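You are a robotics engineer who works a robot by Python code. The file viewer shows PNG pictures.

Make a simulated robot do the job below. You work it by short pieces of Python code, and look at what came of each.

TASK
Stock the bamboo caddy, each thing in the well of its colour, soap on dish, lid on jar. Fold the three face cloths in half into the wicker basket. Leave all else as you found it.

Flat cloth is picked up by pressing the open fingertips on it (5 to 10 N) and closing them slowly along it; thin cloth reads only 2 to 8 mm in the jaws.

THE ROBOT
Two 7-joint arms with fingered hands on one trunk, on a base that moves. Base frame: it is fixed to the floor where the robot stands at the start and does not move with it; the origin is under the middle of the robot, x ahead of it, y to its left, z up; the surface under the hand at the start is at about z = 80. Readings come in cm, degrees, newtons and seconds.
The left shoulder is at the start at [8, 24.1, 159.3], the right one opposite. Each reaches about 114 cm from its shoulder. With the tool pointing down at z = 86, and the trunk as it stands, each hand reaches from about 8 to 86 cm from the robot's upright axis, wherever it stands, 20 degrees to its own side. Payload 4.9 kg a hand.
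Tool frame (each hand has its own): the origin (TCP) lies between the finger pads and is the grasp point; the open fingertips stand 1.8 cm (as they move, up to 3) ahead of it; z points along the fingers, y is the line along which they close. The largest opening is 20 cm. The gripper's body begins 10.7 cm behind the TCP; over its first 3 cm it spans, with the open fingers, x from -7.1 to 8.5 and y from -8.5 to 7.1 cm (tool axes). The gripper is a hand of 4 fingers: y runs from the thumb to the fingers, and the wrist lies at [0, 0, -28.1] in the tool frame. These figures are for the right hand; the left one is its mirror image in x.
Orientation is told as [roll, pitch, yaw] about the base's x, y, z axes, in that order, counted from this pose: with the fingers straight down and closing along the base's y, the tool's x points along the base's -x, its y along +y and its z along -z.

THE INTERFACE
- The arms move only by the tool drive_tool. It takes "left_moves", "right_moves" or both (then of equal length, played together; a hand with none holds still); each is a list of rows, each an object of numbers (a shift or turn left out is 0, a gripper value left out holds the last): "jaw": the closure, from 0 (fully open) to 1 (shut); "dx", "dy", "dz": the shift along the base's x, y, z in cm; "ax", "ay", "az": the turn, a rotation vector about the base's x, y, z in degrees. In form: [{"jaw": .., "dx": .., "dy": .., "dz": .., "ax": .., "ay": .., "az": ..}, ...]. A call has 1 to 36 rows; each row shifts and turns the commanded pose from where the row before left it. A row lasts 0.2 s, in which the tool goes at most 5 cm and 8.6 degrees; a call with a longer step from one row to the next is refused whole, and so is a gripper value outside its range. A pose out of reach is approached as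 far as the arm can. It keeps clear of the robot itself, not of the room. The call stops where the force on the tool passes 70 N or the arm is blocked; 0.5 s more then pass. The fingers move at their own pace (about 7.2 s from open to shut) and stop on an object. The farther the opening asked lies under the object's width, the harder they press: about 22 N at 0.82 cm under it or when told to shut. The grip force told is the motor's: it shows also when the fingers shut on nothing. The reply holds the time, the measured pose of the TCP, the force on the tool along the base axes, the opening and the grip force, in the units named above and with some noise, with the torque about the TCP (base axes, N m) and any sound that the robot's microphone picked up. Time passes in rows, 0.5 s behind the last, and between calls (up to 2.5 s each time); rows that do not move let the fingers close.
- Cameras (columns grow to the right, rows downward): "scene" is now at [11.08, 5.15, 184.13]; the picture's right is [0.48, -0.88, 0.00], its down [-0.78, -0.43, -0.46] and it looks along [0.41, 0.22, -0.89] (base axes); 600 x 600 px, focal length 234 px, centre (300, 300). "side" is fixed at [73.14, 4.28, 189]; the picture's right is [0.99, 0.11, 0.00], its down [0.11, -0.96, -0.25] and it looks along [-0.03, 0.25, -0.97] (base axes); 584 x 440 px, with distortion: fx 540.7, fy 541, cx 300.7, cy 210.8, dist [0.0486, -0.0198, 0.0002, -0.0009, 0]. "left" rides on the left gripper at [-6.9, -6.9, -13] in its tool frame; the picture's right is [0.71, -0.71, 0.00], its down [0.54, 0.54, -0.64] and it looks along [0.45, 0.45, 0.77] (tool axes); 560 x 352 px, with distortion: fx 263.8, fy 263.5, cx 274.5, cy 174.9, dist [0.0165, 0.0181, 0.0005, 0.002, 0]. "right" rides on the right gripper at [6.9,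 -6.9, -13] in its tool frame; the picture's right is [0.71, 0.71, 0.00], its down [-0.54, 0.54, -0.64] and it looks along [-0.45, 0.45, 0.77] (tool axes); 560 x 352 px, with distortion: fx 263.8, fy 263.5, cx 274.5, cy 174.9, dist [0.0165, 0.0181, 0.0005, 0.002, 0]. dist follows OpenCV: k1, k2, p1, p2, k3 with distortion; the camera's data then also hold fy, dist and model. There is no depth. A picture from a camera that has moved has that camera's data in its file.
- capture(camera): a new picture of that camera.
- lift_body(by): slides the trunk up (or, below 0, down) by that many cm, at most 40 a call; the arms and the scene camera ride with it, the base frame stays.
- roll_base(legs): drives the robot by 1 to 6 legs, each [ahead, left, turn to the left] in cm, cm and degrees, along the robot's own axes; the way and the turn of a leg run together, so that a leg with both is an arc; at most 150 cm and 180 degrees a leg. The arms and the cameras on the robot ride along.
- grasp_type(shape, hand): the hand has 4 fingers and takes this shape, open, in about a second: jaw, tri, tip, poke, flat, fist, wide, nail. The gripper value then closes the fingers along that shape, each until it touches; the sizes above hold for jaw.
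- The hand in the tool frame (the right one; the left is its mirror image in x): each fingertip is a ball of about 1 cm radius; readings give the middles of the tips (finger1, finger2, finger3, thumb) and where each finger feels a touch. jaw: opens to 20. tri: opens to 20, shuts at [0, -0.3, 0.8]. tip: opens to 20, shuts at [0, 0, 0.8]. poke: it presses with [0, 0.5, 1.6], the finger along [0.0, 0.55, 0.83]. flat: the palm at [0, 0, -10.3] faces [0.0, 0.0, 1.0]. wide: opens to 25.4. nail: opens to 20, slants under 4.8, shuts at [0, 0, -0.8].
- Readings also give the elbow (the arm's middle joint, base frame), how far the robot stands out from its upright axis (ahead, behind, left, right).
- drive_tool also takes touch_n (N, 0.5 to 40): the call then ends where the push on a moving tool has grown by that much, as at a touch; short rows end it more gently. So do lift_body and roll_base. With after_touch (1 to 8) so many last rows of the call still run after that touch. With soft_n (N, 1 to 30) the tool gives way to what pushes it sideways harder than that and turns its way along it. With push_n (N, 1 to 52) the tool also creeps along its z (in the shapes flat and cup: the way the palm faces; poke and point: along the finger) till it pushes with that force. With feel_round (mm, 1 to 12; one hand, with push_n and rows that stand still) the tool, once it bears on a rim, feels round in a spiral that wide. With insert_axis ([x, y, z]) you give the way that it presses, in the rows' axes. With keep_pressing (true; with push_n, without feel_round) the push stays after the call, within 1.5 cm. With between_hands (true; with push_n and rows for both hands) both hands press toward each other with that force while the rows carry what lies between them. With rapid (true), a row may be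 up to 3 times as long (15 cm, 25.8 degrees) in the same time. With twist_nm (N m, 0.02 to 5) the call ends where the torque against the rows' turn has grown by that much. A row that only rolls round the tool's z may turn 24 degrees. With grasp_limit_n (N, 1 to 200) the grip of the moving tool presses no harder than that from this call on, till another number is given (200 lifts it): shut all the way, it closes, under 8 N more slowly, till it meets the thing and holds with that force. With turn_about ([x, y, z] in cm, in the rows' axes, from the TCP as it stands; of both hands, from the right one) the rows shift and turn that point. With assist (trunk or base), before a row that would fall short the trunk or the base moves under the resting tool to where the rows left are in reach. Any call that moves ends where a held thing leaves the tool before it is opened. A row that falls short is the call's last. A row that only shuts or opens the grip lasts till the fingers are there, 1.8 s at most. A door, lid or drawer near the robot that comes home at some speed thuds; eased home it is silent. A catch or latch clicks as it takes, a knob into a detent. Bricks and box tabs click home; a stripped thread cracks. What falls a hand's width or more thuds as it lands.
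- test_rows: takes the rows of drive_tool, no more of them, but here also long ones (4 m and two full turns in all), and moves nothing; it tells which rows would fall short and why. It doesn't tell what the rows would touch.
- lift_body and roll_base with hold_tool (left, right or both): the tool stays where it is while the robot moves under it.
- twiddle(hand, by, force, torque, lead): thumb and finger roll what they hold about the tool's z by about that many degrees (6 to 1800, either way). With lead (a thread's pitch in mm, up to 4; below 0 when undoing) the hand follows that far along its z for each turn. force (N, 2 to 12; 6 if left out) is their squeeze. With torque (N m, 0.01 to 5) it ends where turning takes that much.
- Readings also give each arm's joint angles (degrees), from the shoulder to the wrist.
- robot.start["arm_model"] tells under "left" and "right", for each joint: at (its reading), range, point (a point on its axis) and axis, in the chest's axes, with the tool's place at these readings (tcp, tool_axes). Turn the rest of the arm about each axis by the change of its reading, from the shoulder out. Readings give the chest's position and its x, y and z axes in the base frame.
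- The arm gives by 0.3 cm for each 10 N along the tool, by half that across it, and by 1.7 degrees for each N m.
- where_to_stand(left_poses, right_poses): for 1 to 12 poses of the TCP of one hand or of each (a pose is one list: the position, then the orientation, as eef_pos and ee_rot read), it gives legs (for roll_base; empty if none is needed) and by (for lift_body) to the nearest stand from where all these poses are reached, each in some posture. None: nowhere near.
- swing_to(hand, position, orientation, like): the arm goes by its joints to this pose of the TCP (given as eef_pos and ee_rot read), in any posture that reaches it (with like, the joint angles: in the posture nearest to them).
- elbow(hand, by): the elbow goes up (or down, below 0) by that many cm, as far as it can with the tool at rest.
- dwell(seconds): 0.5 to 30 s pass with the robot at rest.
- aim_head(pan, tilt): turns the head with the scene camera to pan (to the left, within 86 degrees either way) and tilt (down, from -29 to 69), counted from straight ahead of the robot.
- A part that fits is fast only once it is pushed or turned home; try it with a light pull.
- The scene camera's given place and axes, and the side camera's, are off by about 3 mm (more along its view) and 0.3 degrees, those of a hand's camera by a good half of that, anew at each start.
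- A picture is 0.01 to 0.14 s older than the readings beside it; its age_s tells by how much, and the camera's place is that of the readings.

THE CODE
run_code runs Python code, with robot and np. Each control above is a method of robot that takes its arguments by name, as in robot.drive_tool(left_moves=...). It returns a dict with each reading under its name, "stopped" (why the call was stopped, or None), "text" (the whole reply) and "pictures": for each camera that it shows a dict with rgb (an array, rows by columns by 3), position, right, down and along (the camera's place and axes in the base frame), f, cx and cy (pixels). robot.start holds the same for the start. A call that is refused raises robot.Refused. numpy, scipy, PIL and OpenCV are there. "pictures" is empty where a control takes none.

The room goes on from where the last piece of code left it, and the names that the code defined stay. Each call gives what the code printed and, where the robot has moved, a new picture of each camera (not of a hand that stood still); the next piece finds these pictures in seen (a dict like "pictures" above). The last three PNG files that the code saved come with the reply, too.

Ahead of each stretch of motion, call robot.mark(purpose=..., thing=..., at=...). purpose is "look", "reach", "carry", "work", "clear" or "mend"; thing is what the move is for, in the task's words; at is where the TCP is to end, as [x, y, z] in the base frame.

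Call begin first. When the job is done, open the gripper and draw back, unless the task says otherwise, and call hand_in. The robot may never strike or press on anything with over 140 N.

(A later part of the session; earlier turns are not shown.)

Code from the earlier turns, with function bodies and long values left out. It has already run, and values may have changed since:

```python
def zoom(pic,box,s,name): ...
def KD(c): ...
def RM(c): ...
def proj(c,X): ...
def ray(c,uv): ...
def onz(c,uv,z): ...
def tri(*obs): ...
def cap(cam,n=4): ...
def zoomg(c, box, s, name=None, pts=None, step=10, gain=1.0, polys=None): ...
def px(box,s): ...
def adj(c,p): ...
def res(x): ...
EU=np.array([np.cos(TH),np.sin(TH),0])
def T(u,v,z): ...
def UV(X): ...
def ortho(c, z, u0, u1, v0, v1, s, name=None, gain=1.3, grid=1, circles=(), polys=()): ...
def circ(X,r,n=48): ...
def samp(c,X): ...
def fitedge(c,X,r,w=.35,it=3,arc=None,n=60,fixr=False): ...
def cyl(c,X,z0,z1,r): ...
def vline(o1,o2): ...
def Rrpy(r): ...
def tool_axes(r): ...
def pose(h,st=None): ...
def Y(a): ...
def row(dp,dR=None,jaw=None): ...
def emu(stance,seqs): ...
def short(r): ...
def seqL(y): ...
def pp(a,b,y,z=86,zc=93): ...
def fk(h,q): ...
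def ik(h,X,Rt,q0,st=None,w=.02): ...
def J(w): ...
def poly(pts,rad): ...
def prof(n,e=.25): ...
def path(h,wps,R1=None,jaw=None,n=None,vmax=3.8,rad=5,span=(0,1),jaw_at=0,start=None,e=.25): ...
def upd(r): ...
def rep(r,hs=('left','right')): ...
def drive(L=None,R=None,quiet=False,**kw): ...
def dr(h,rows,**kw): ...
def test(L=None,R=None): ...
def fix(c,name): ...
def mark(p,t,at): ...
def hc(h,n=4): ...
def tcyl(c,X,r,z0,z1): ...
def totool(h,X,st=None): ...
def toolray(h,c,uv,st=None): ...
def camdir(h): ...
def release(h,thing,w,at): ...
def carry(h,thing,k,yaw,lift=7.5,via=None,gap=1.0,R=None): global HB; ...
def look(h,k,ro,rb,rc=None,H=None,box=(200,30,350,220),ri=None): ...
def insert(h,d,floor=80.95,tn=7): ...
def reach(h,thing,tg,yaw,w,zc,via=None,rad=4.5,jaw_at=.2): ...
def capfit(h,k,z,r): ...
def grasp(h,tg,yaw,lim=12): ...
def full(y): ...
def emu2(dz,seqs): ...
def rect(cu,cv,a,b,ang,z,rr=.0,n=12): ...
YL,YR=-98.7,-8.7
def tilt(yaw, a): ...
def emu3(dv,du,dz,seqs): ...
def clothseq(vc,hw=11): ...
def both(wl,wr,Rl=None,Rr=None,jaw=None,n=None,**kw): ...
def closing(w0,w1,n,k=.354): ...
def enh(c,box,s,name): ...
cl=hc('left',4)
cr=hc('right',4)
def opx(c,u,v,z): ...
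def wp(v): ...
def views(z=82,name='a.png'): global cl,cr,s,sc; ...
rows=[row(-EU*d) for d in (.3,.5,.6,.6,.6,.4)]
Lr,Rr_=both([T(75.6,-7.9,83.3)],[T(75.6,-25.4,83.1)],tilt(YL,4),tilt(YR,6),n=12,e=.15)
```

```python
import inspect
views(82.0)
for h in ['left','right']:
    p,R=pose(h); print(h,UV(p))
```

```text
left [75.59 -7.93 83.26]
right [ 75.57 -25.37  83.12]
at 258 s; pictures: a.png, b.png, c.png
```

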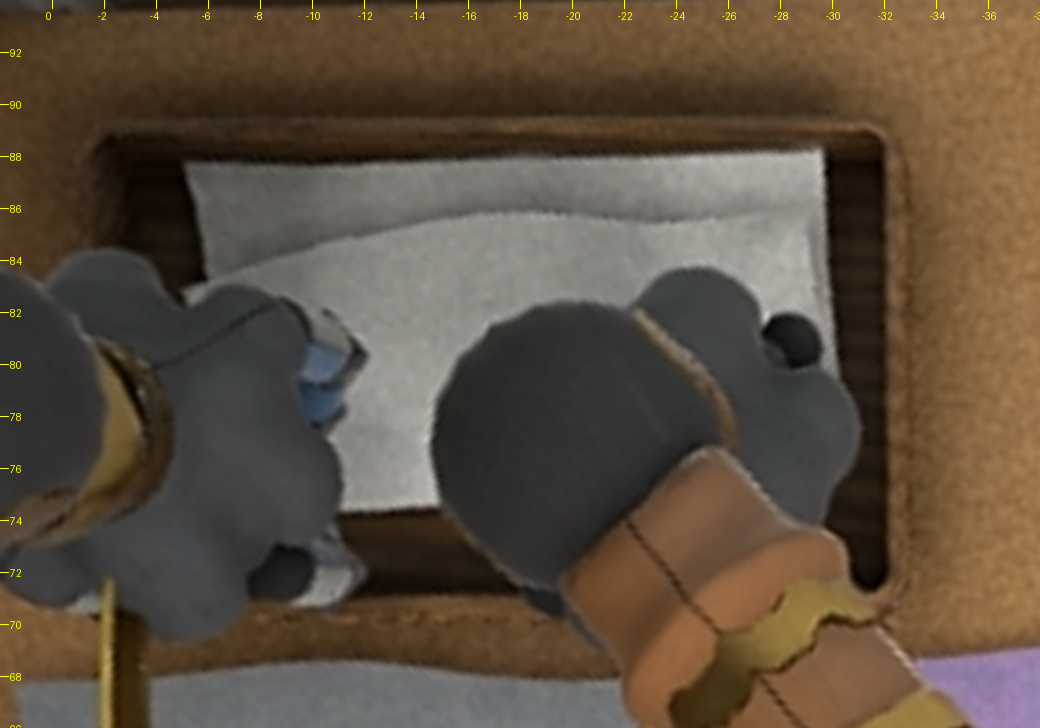

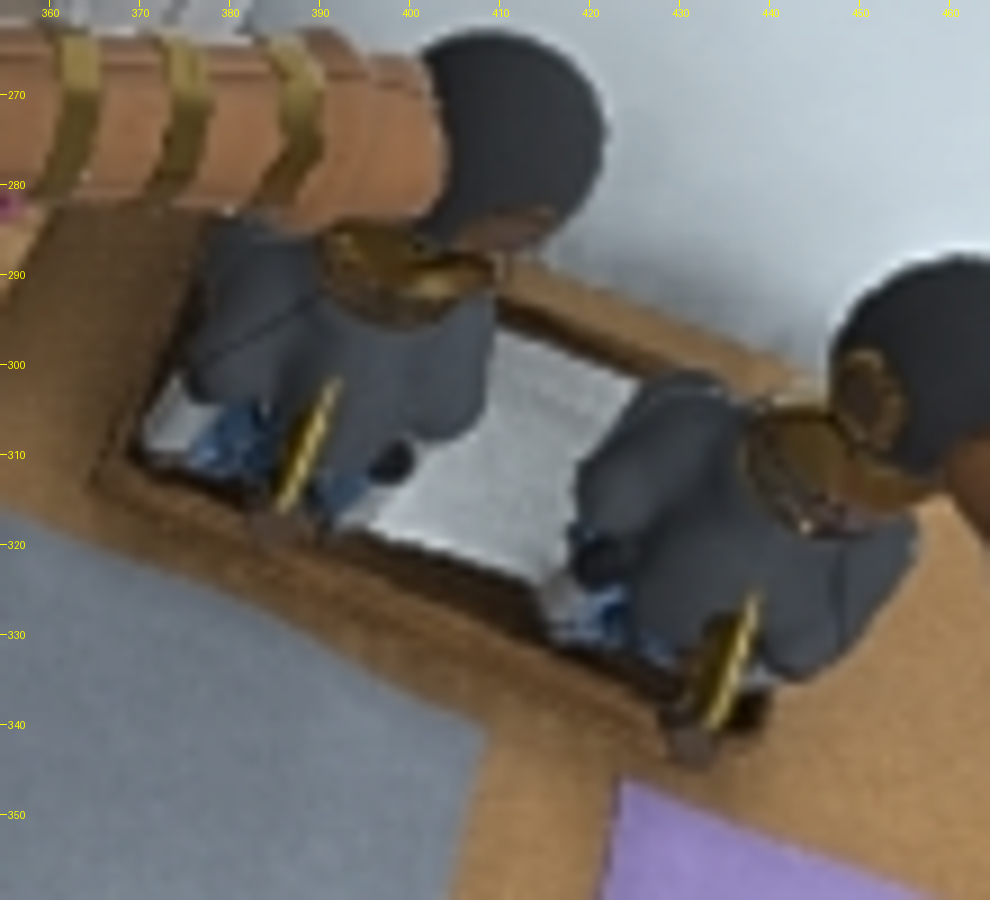

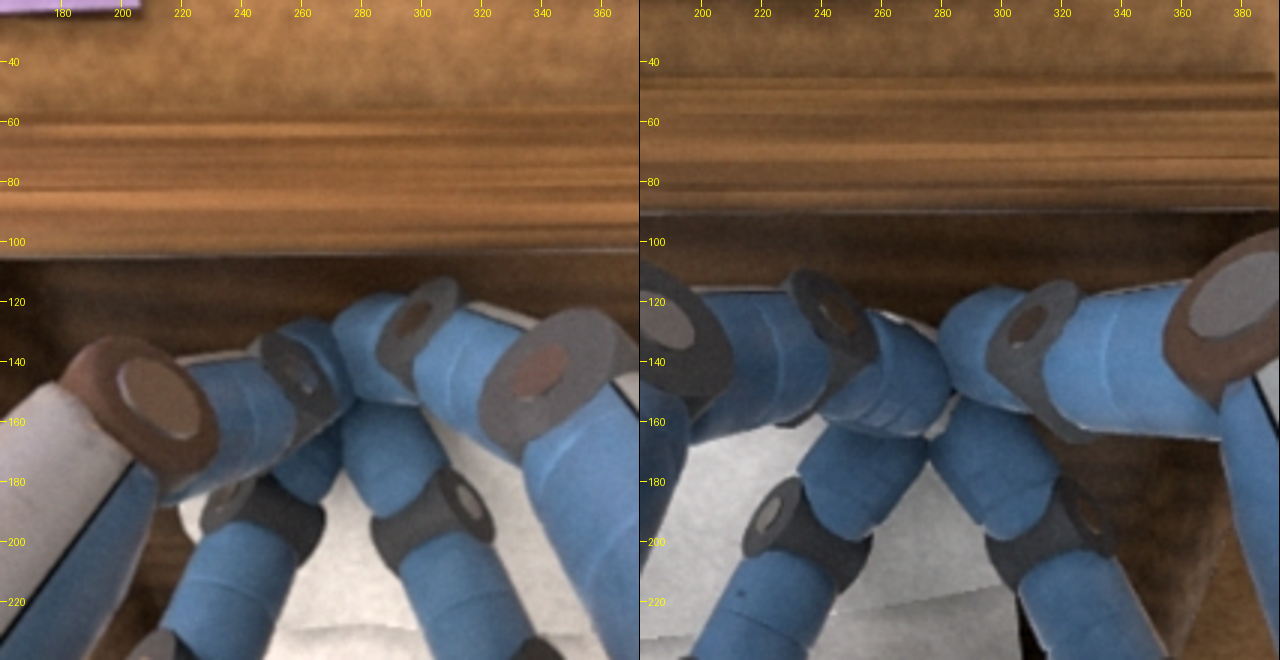

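```python
mark('work','white face cloth',T(77.8,-7.9,83.6))
pl,_=pose('left'); pr,_=pose('right')
L=path('left',[T(77.9,-7.9,83.6)],n=8)
R=path('right',[T(75.8,-25.4,84.3),T(77.6,-25.4,84.6)],n=8,rad=1)
r=drive(L=L,R=R)
views(82.0)
```

```text
t 259.8 stopped: None
left uvz [77.91 -7.9  83.64] rot [2.6, 2.5, -98.7] F [-0.2, -0.5, -0.2] tq [-0.09, -0.07, -0.12] w 2.51 gf 22.0 
   tips [[-0.75, -0.09, -0.01], [-0.14, 1.24, 0.26], [1.21, -0.06, 0.13], [0.04, -1.66, 0.5]] 
   q [8.1, 48.8, -80.8, 64.4, 45.6, -77.7, 12.9]
right uvz [ 77.49 -25.43  84.34] rot [4.2, -4.0, -9.1] F [-1.7, -1.7, 0.0] tq [0.27, -0.28, -0.13] w 0.0 gf 9.8 
   tips [[1.31, -0.17, 1.18], [-0.13, 1.22, 0.93], [-1.01, 0.11, 1.17], [0.05, -0.72, 1.0]] 
   q [50.3, 52.1, -99.4, 84.4, 48.4, -74.5, -3.6]
   left joints allow a turn about the tool's z of : [190.0, -180.0]
   right joints allow a turn about the tool's z of : [210.0, -180.0]
at 260 s; pictures: scene, right, left, side, a.png, b.png, c.png
```

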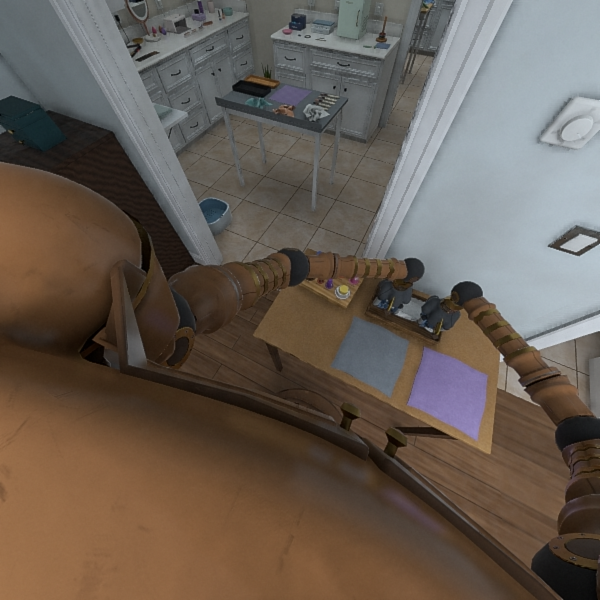

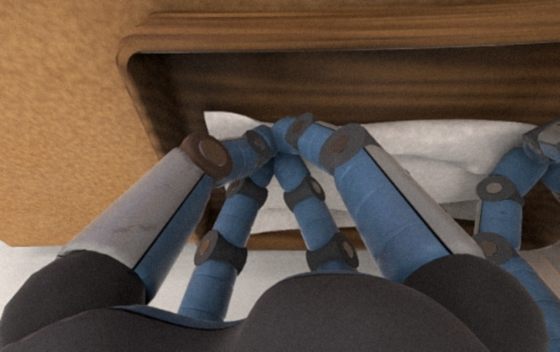

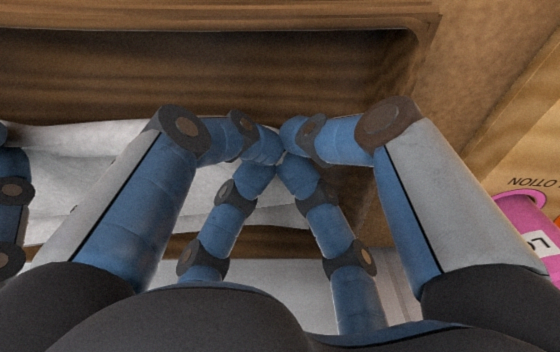

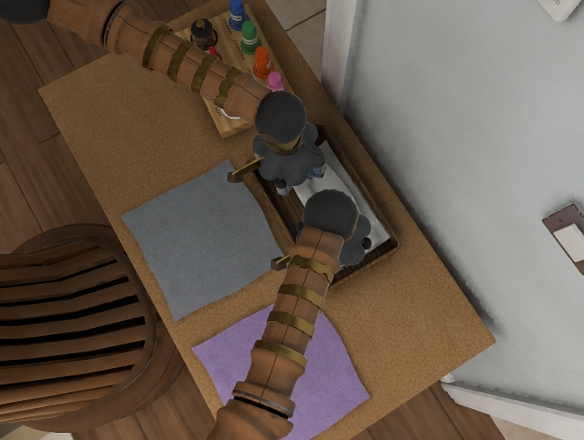

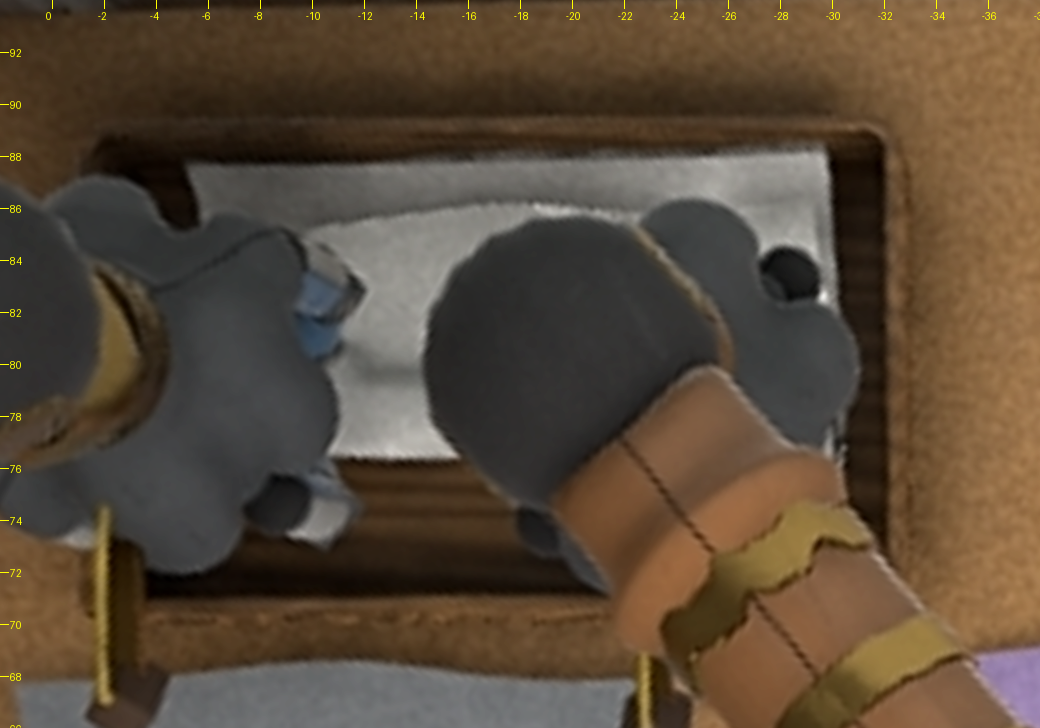

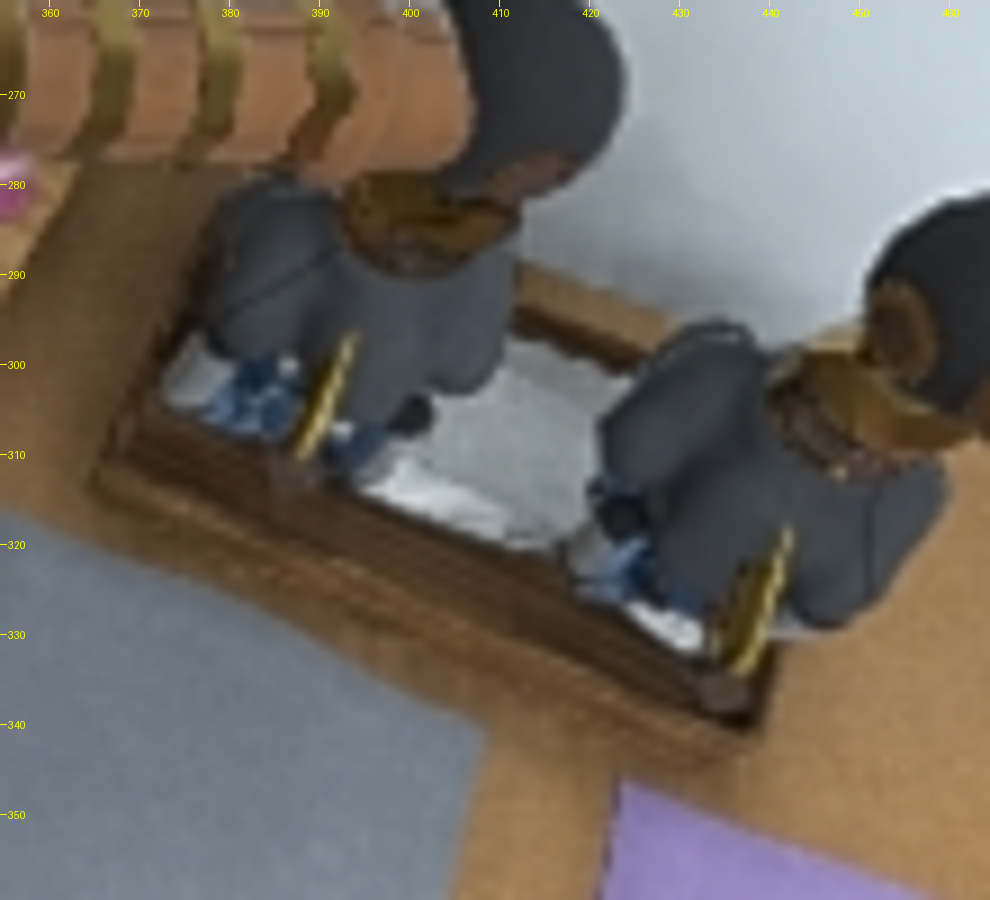

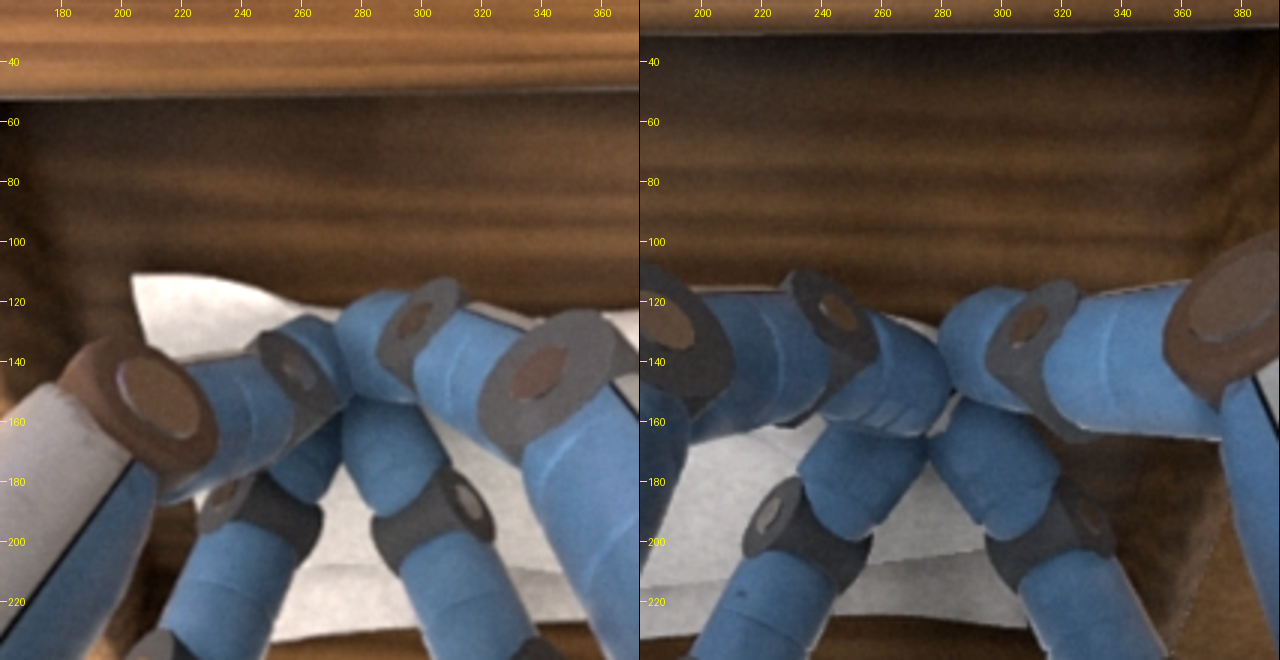

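```python
mark('clear','white face cloth',T(77.9,-8.2,90))
L=[{'jaw':J(5.0)}]; R=[{}]
r=drive(L=L,R=[row([0,0,0])])
L,R=both([T(78.2,-8.2,85),T(77.5,-8.2,90)],[T(77.6,-25.4,86),T(77.2,-25.4,90)],Y(YL),Y(YR),n=7,rad=2)
r=drive(L=L,R=R)
views(82.0)
```

```text
t 261.0 stopped: None
left uvz [77.92 -7.82 83.63] rot [2.6, 2.6, -98.7] F [0.6, 0.0, -0.5] tq [-0.12, 0.09, -0.09] w 5.06 gf 0.2 
   tips [[-3.49, 0.03, 0.8], [-0.03, 3.48, 0.84], [3.5, 0.02, 0.8], [0.08, -3.51, 0.81]] 
   q [8.2, 48.7, -80.8, 64.5, 45.6, -77.7, 12.9]
right uvz [ 77.54 -25.43  84.32] rot [4.2, -4.0, -9.1] F [-1.7, -2.3, -0.1] tq [0.38, -0.32, -0.09] w 0.0 gf 9.8 
   tips [[1.31, -0.17, 1.18], [-0.13, 1.22, 0.93], [-1.01, 0.11, 1.17], [0.05, -0.72, 1.0]] 
   q [50.3, 52.1, -99.4, 84.3, 48.4, -74.5, -3.7]
   left_mean force : [0.09, -0.23, -0.36]
   right_mean force : [-1.64, -1.93, -0.02]
   left joints allow a turn about the tool's z of : [190.0, -180.0]
   right joints allow a turn about the tool's z of : [210.0, -180.0]
t 262.8 stopped: None
left uvz [77.46 -8.22 89.99] rot [0.1, -0.1, -98.8] F [-0.2, -1.2, -2.8] tq [0.22, -0.03, -0.09] w 5.04 gf 0.0 
   tips [[-3.49, 0.03, 0.8], [-0.03, 3.48, 0.84], [3.5, 0.02, 0.8], [0.08, -3.51, 0.81]] 
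   q [9.3, 51.9, -78.8, 69.8, 50.6, -85.7, 13.8]
right uvz [ 77.17 -25.35  89.99] rot [0.0, 0.0, -8.5] F [-0.8, 0.7, -2.2] tq [-0.17, -0.2, -0.09] w 0.0 gf 10.1 
   tips [[1.31, -0.17, 1.18], [-0.07, 1.19, 1.02], [-1.01, 0.11, 1.17], [0.05, -0.72, 1.0]] 
   q [48.4, 56.2, -95.8, 86.3, 56.2, -83.0, -4.2]
   left joints allow a turn about the tool's z of : [190.0, -180.0]
   right joints allow a turn about the tool's z of : [200.0, -170.0]
at 263 s; pictures: scene, right, left, side, a.png, b.png, c.png
```

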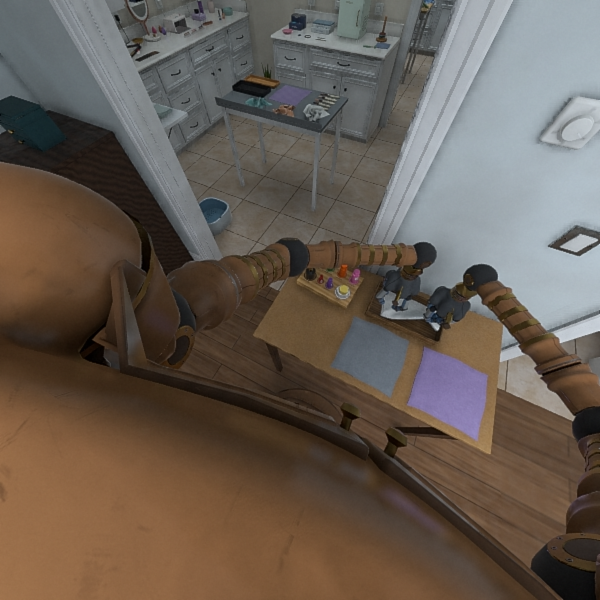

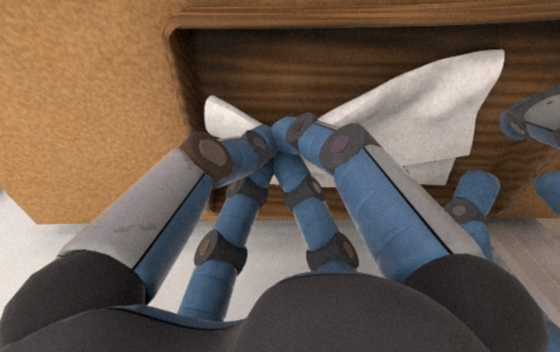

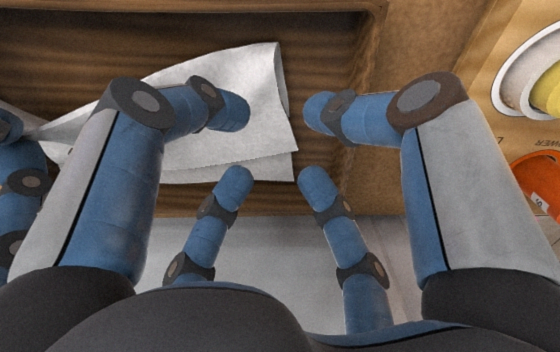

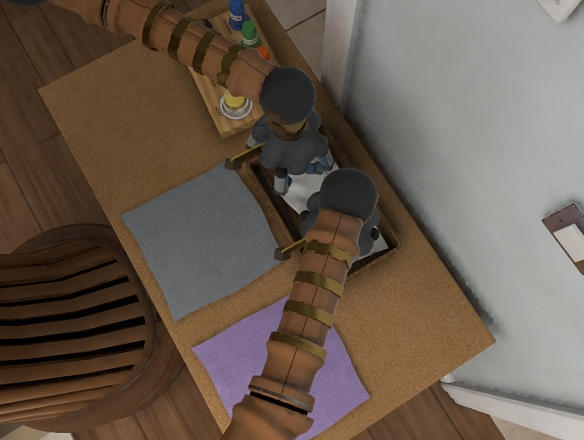

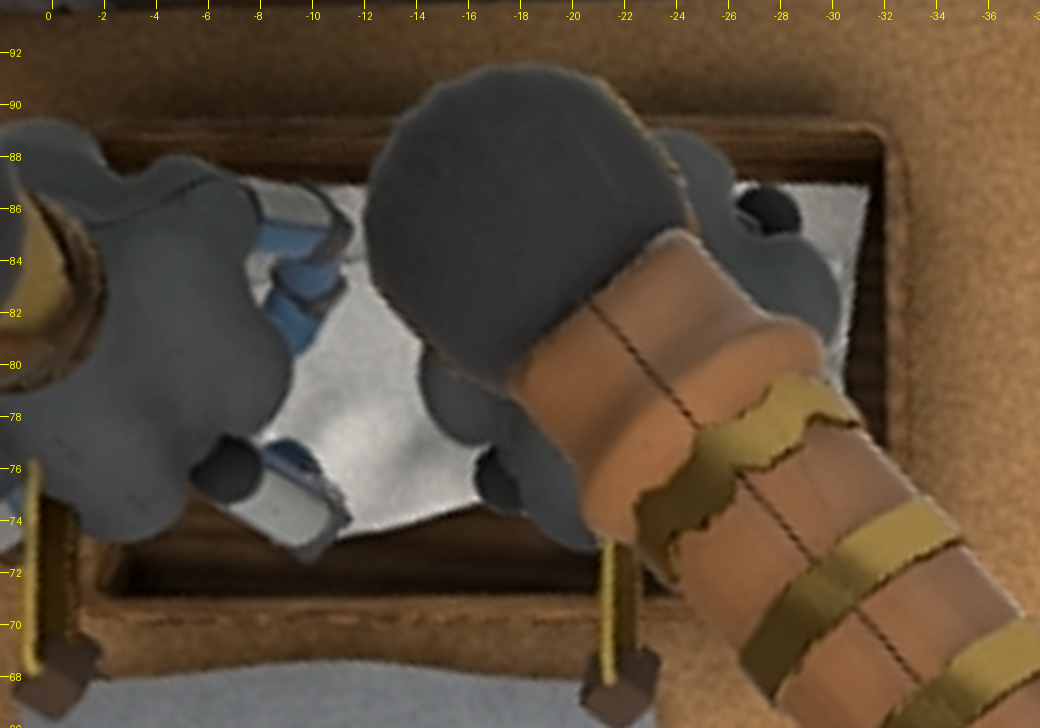

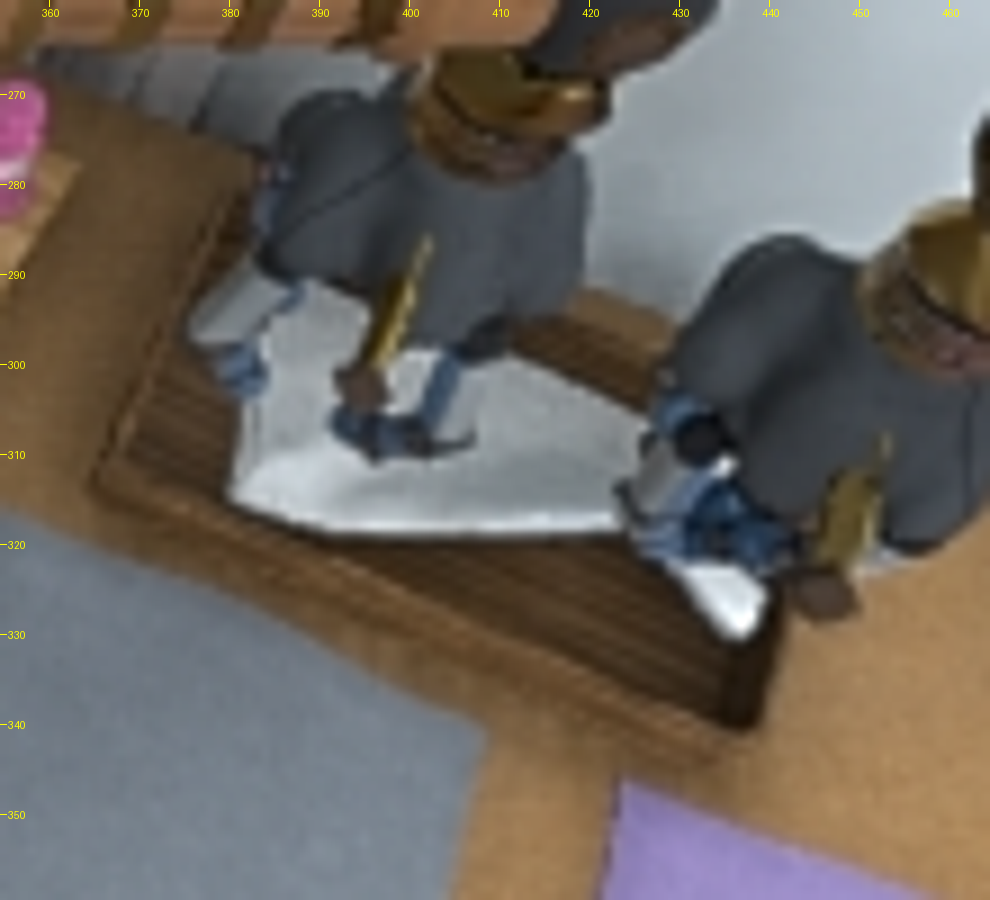

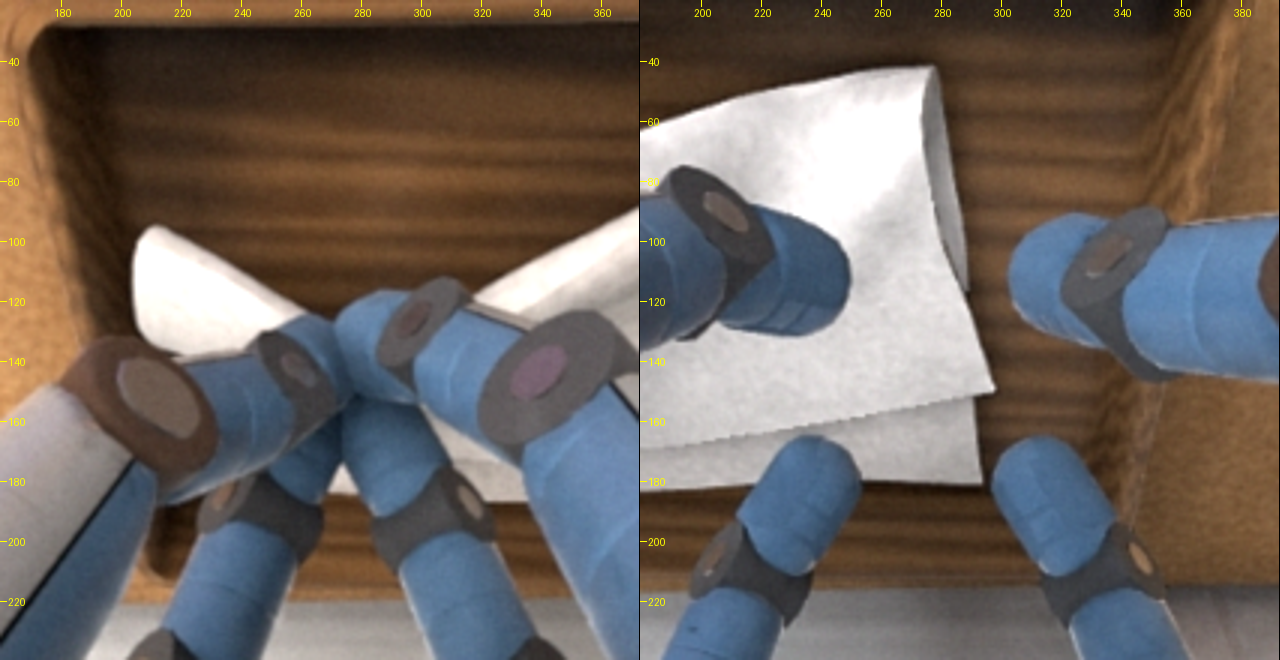

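```python
ortho(cl,81.3,68,92,-34,0,30,'a.png',grid=1)
ortho(cr,81.3,68,92,-34,0,30,'b.png',grid=1)
# left top corner, bottom corner, fold from both cams
zoomg(cr,(330,20,560,230),4,'c.png',step=10,gain=1.3)
print(UV(onz(cl,(298,149),81.5)),UV(onz(cl,(293,181),81.0)),UV(onz(cl,(277,42),82)))
```

```text
[82.61 -6.13 81.5 ] [87.24 -6.38 81.  ] [72.9  -8.28 82.  ]
at 263 s; pictures: a.png, b.png, c.png
```

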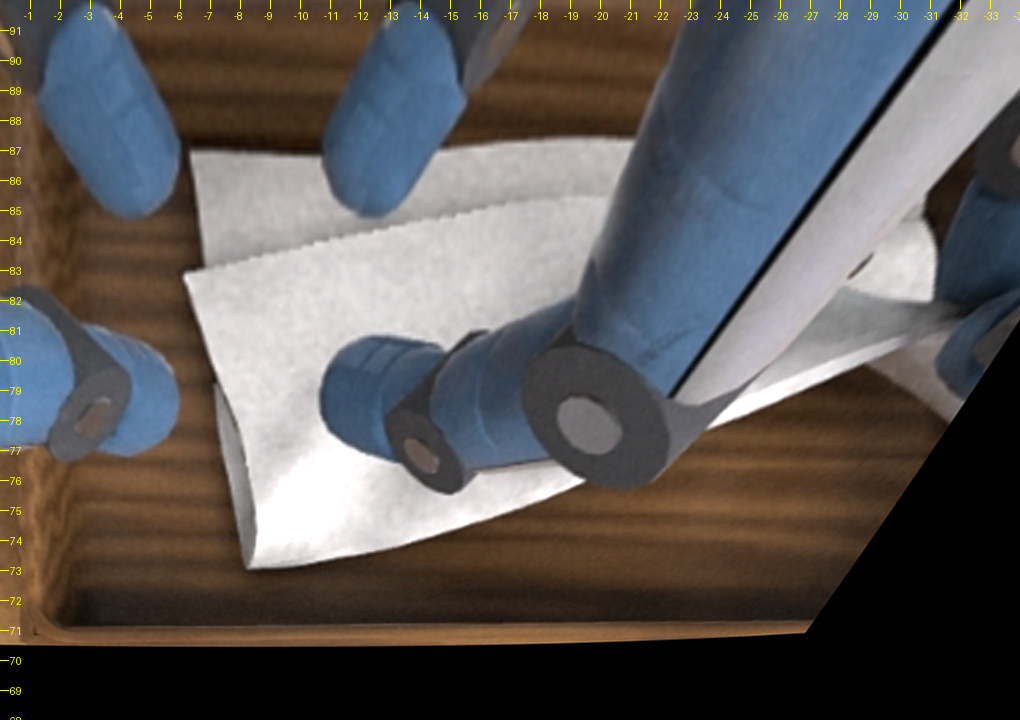

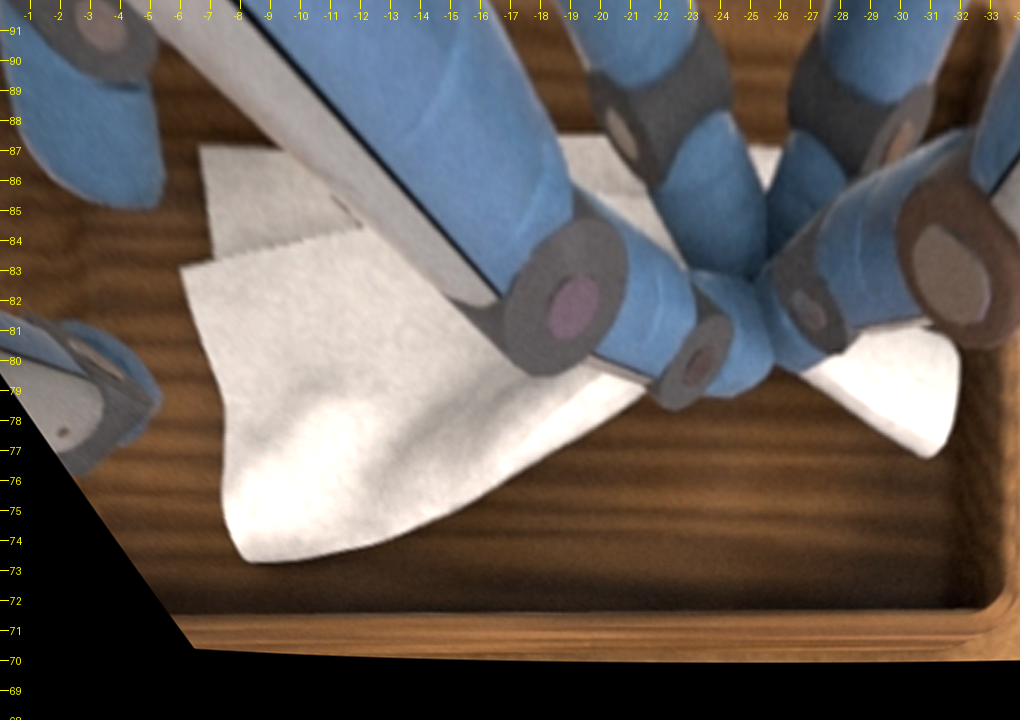

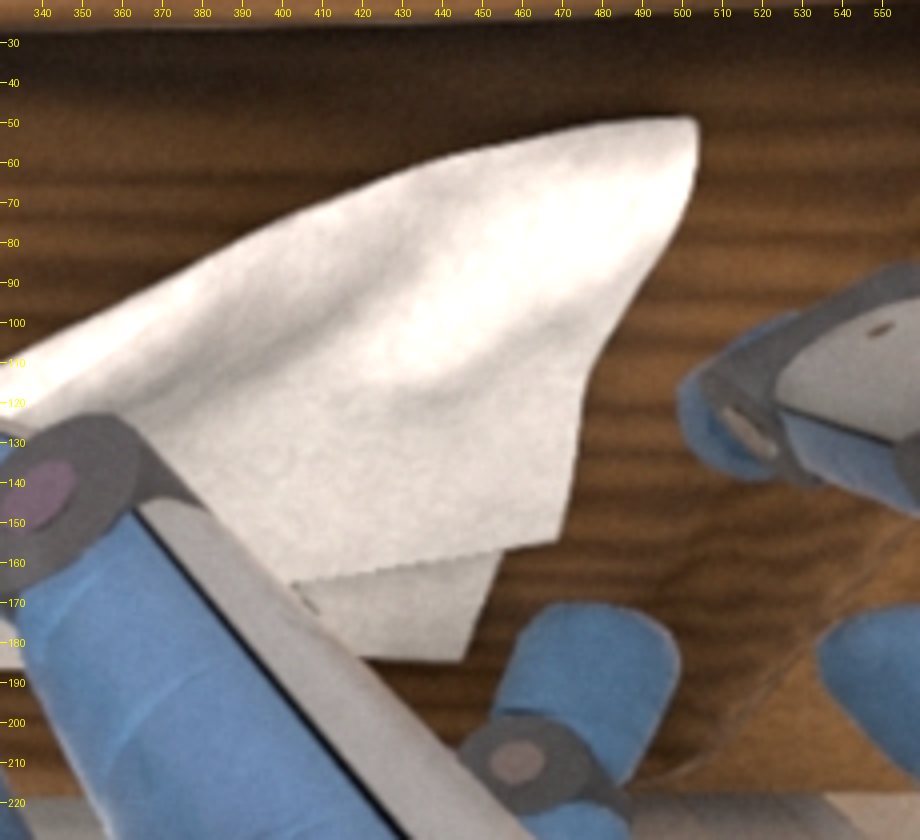

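```python
mark('mend','white face cloth',T(80.2,-9.3,83.3))
L,R=both([T(80.2,-9.3,86.5),T(80.2,-9.3,83.4)],[T(76.4,-25.0,86),T(76.2,-24.9,83.5)],None,None,n=10,rad=2)
for x in L: x['jaw']=J(1.3)
r=drive(L=L,R=R)
views(81.5)
ortho(cr,81.3,68,92,-34,0,30,'b.png',grid=1)
```

```text
t 265.3 stopped: None
left uvz [80.24 -9.34 83.42] rot [0.0, -0.1, -98.8] F [-1.3, 0.3, -0.7] tq [-0.18, -0.3, 0.06] w 1.28 gf 0.1 
   tips [[-1.54, -0.07, 0.84], [0.03, 1.59, 0.82], [1.63, -0.03, 0.83], [-0.04, -1.61, 0.77]] 
   q [0.5, 51.7, -75.7, 51.6, 51.4, -76.2, 6.7]
right uvz [ 76.19 -24.95  83.51] rot [0.0, 0.1, -8.5] F [-2.1, 0.0, 2.1] tq [-0.07, -0.42, 0.1] w 0.0 gf 9.4 
   tips [[1.31, -0.17, 1.18], [-0.07, 1.19, 1.02], [-1.01, 0.11, 1.17], [0.05, -0.72, 1.0]] 
   q [47.3, 52.4, -98.4, 80.5, 53.2, -77.5, -5.8]
   left joints allow a turn about the tool's z of : [180.0, -180.0]
   right joints allow a turn about the tool's z of : [200.0, -170.0]
at 265 s; pictures: scene, right, left, side, a.png, c.png, b.png
```

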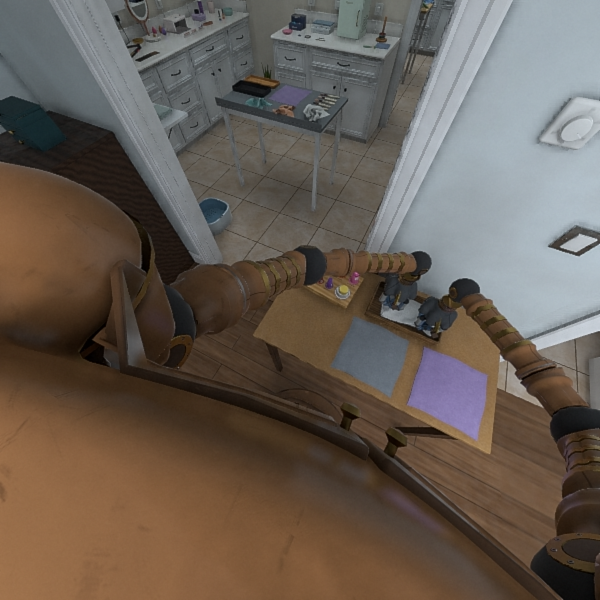

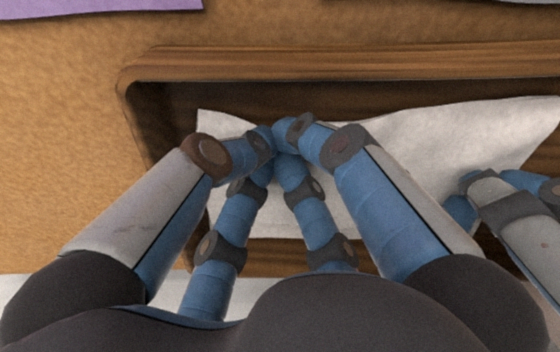

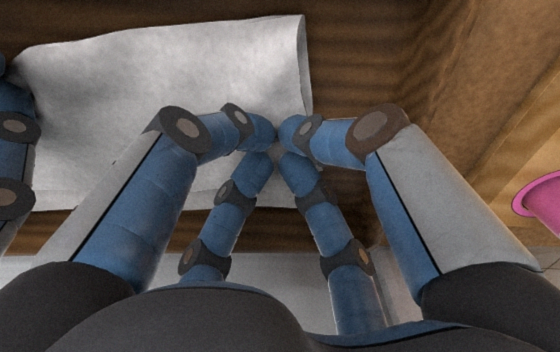

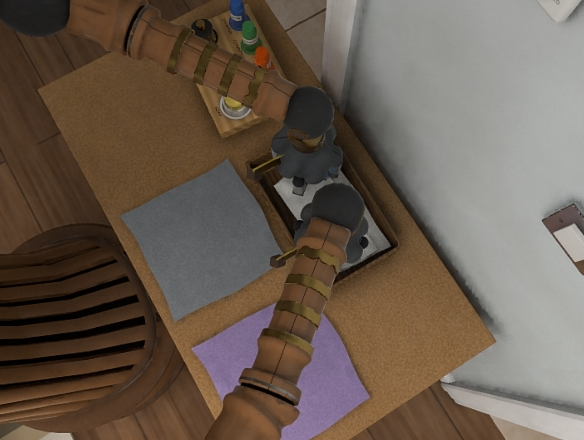

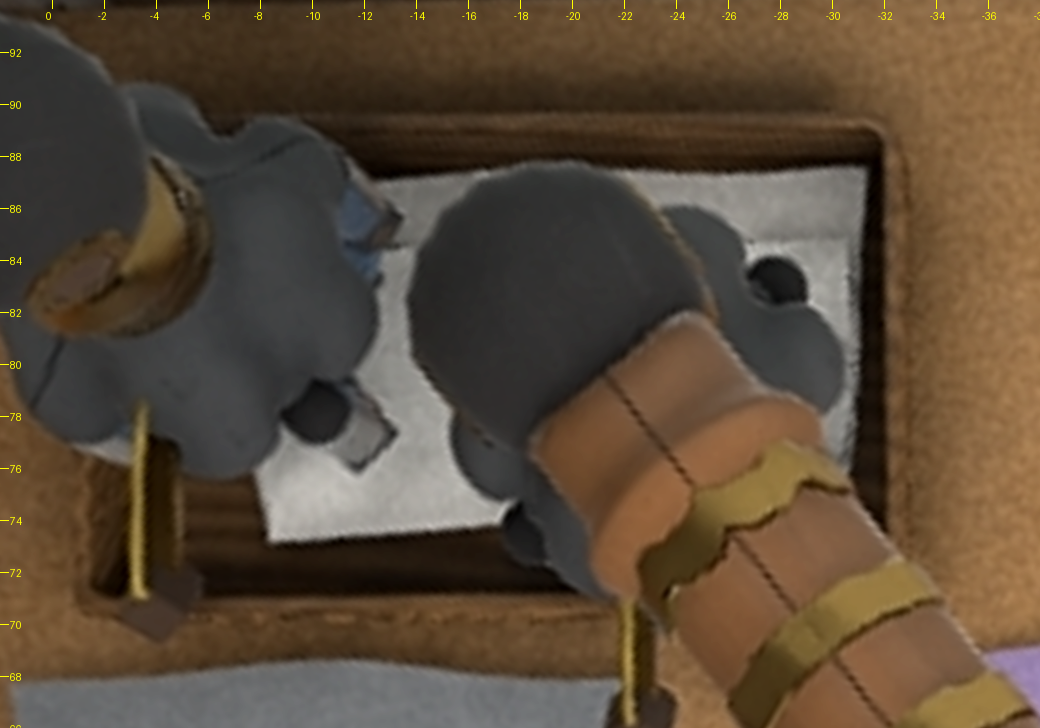

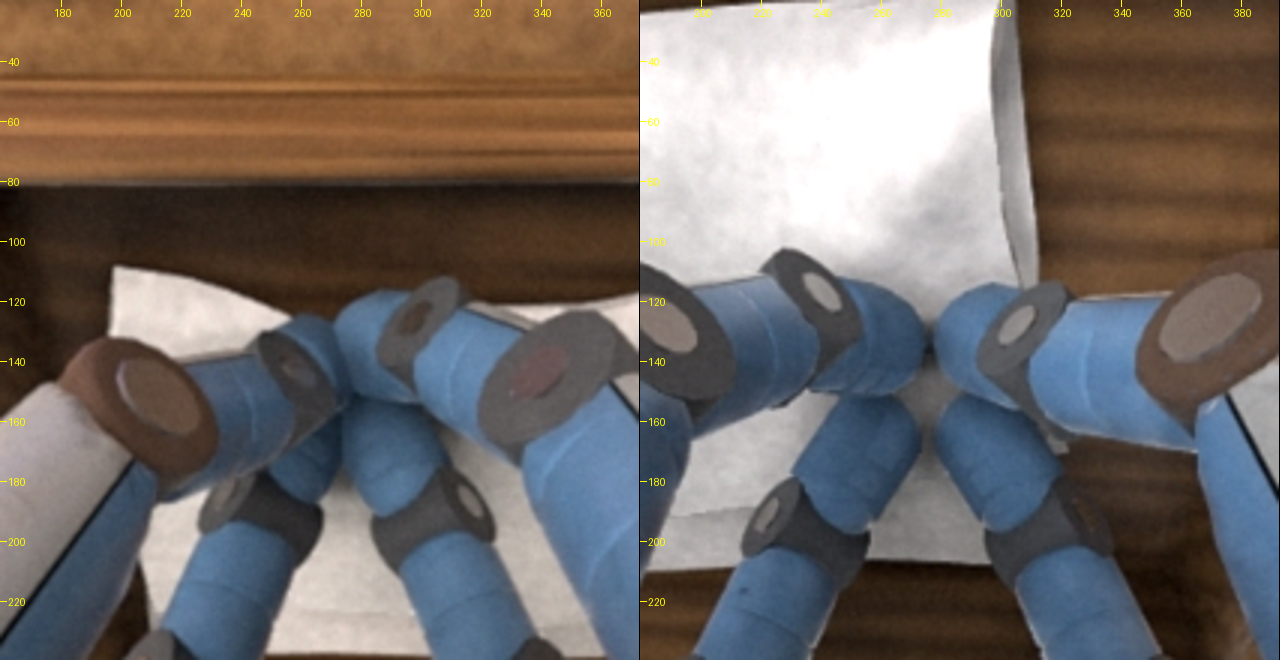

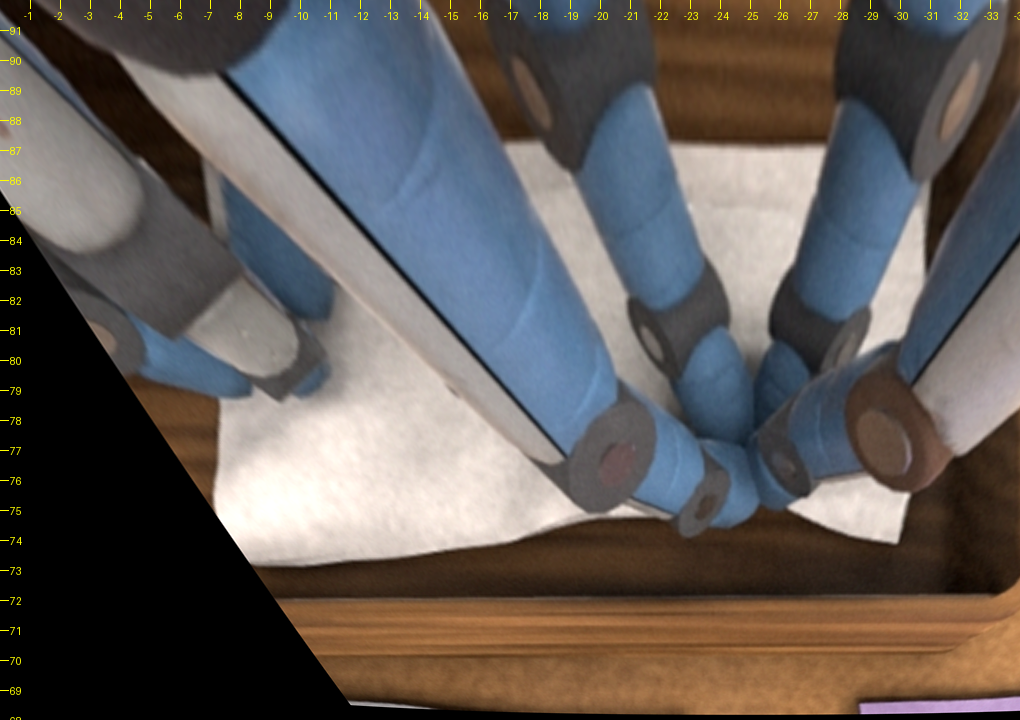

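```python
mark('mend','white face cloth',T(80.2,-9.3,82.8))
r=drive(L=[row([0,0,-.3]),row([0,0,-.25]),{}, {}, {}])
print(r['text'][-900:])
```

```text
t 266.7 stopped: None
left uvz [80.28 -9.31 83.03] rot [0.0, 0.1, -98.8] F [-0.8, -0.3, 4.6] tq [-0.06, -0.15, -0.01] w 1.19 gf 0.0 
   tips [[-1.61, -0.03, 0.86], [0.03, 1.59, 0.82], [1.63, -0.03, 0.83], [-0.04, -1.61, 0.77]] 
   q [0.1, 52.2, -77.1, 50.6, 52.5, -75.1, 6.8]
   left_mean force : [-0.57, -0.34, 4.06]
   right_mean force : [-1.85, 0.06, 2.1]
   left joints allow a turn about the tool's z of : [180.0, -180.0]
-0.04, -1.61, 0.77]]
left_joint angles: [0.1, 52.2, -77.1, 50.6, 52.5, -75.1, 6.8]
left_elbow: [31.0, 47.1, 124.3]
right_eef_pos: [76.17, 25.01, 83.52]
right_ee_rot: [0.0, 0.0, -8.5]
right_contact_force: [-1.8, 0.2, 2.1]
right_mean force: [-1.85, 0.06, 2.1]
right_wrist_torque: [-0.06, -0.43, 0.1]
right_grip_width: 0.0
right_finger_force: 9.7
right_shape: jaw
right_fingertips: [[1.31, -0.17, 1.18], [-0.07, 1.19, 1.02], [-1.01, 0.11, 1.17], [0.05, -0.72, 1.0]]
right_joint angles: [47.3, 52.4, -98.4, 80.4, 53.2, -77.4, -5.9]
right_elbow: [62.6, -12.9, 123.2]
left joints allow a turn about the tool's z of: [180.0, -180.0]
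trunk travel left (down, up): [-52.7, 31.3]
robot x, y, heading: [6.64, 5.14, 35.8]
stands out: [79.0, 30.0, 32.0, 56.0]
chest position: [7.59, 5.46, 151.0]
chest axes: [[0.8139, 0.5809, -0.0045], [-0.5809, 0.814, 0.0014], [0.0045, 0.0015, 1.0]]
head pan, tilt: [28.8, 61.5]
at 267 s; pictures: scene, left, side
```

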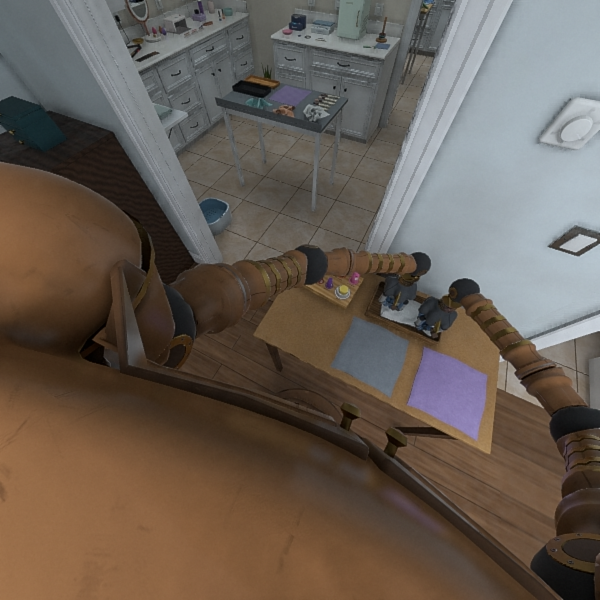

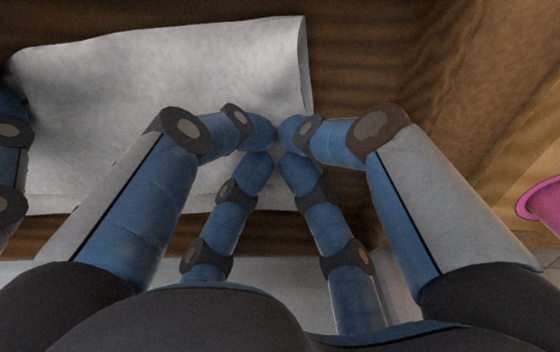

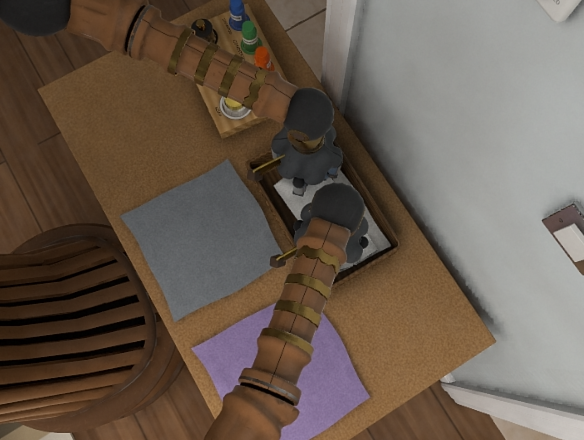

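```python
mark('mend','white face cloth',T(83.2,-9.3,83.0))
L=[row(EU*d+np.array([0,0,z])) for d,z in [(.2,.07),(.45,0),(.55,0),(.6,0),(.55,0),(.45,0),(.2,0)]]
r=drive(L=L)
views(81.5)
ortho(cl,81.3,70,92,-30,0,30,'b.png',grid=1)
```

```text
t 268.6 stopped: None
left uvz [83.24 -9.34 83.05] rot [-0.1, 0.0, -98.7] F [-2.4, -2.0, 1.9] tq [0.21, -0.36, 0.02] w 1.28 gf 0.1 
   tips [[-1.61, -0.03, 0.86], [0.03, 1.59, 0.82], [1.63, -0.03, 0.83], [-0.04, -1.61, 0.77]] 
   q [-5.1, 54.7, -74.0, 40.0, 55.2, -72.5, 1.2]
   left joints allow a turn about the tool's z of : [170.0, -180.0]
at 269 s; pictures: scene, left, side, a.png, c.png, b.png
```

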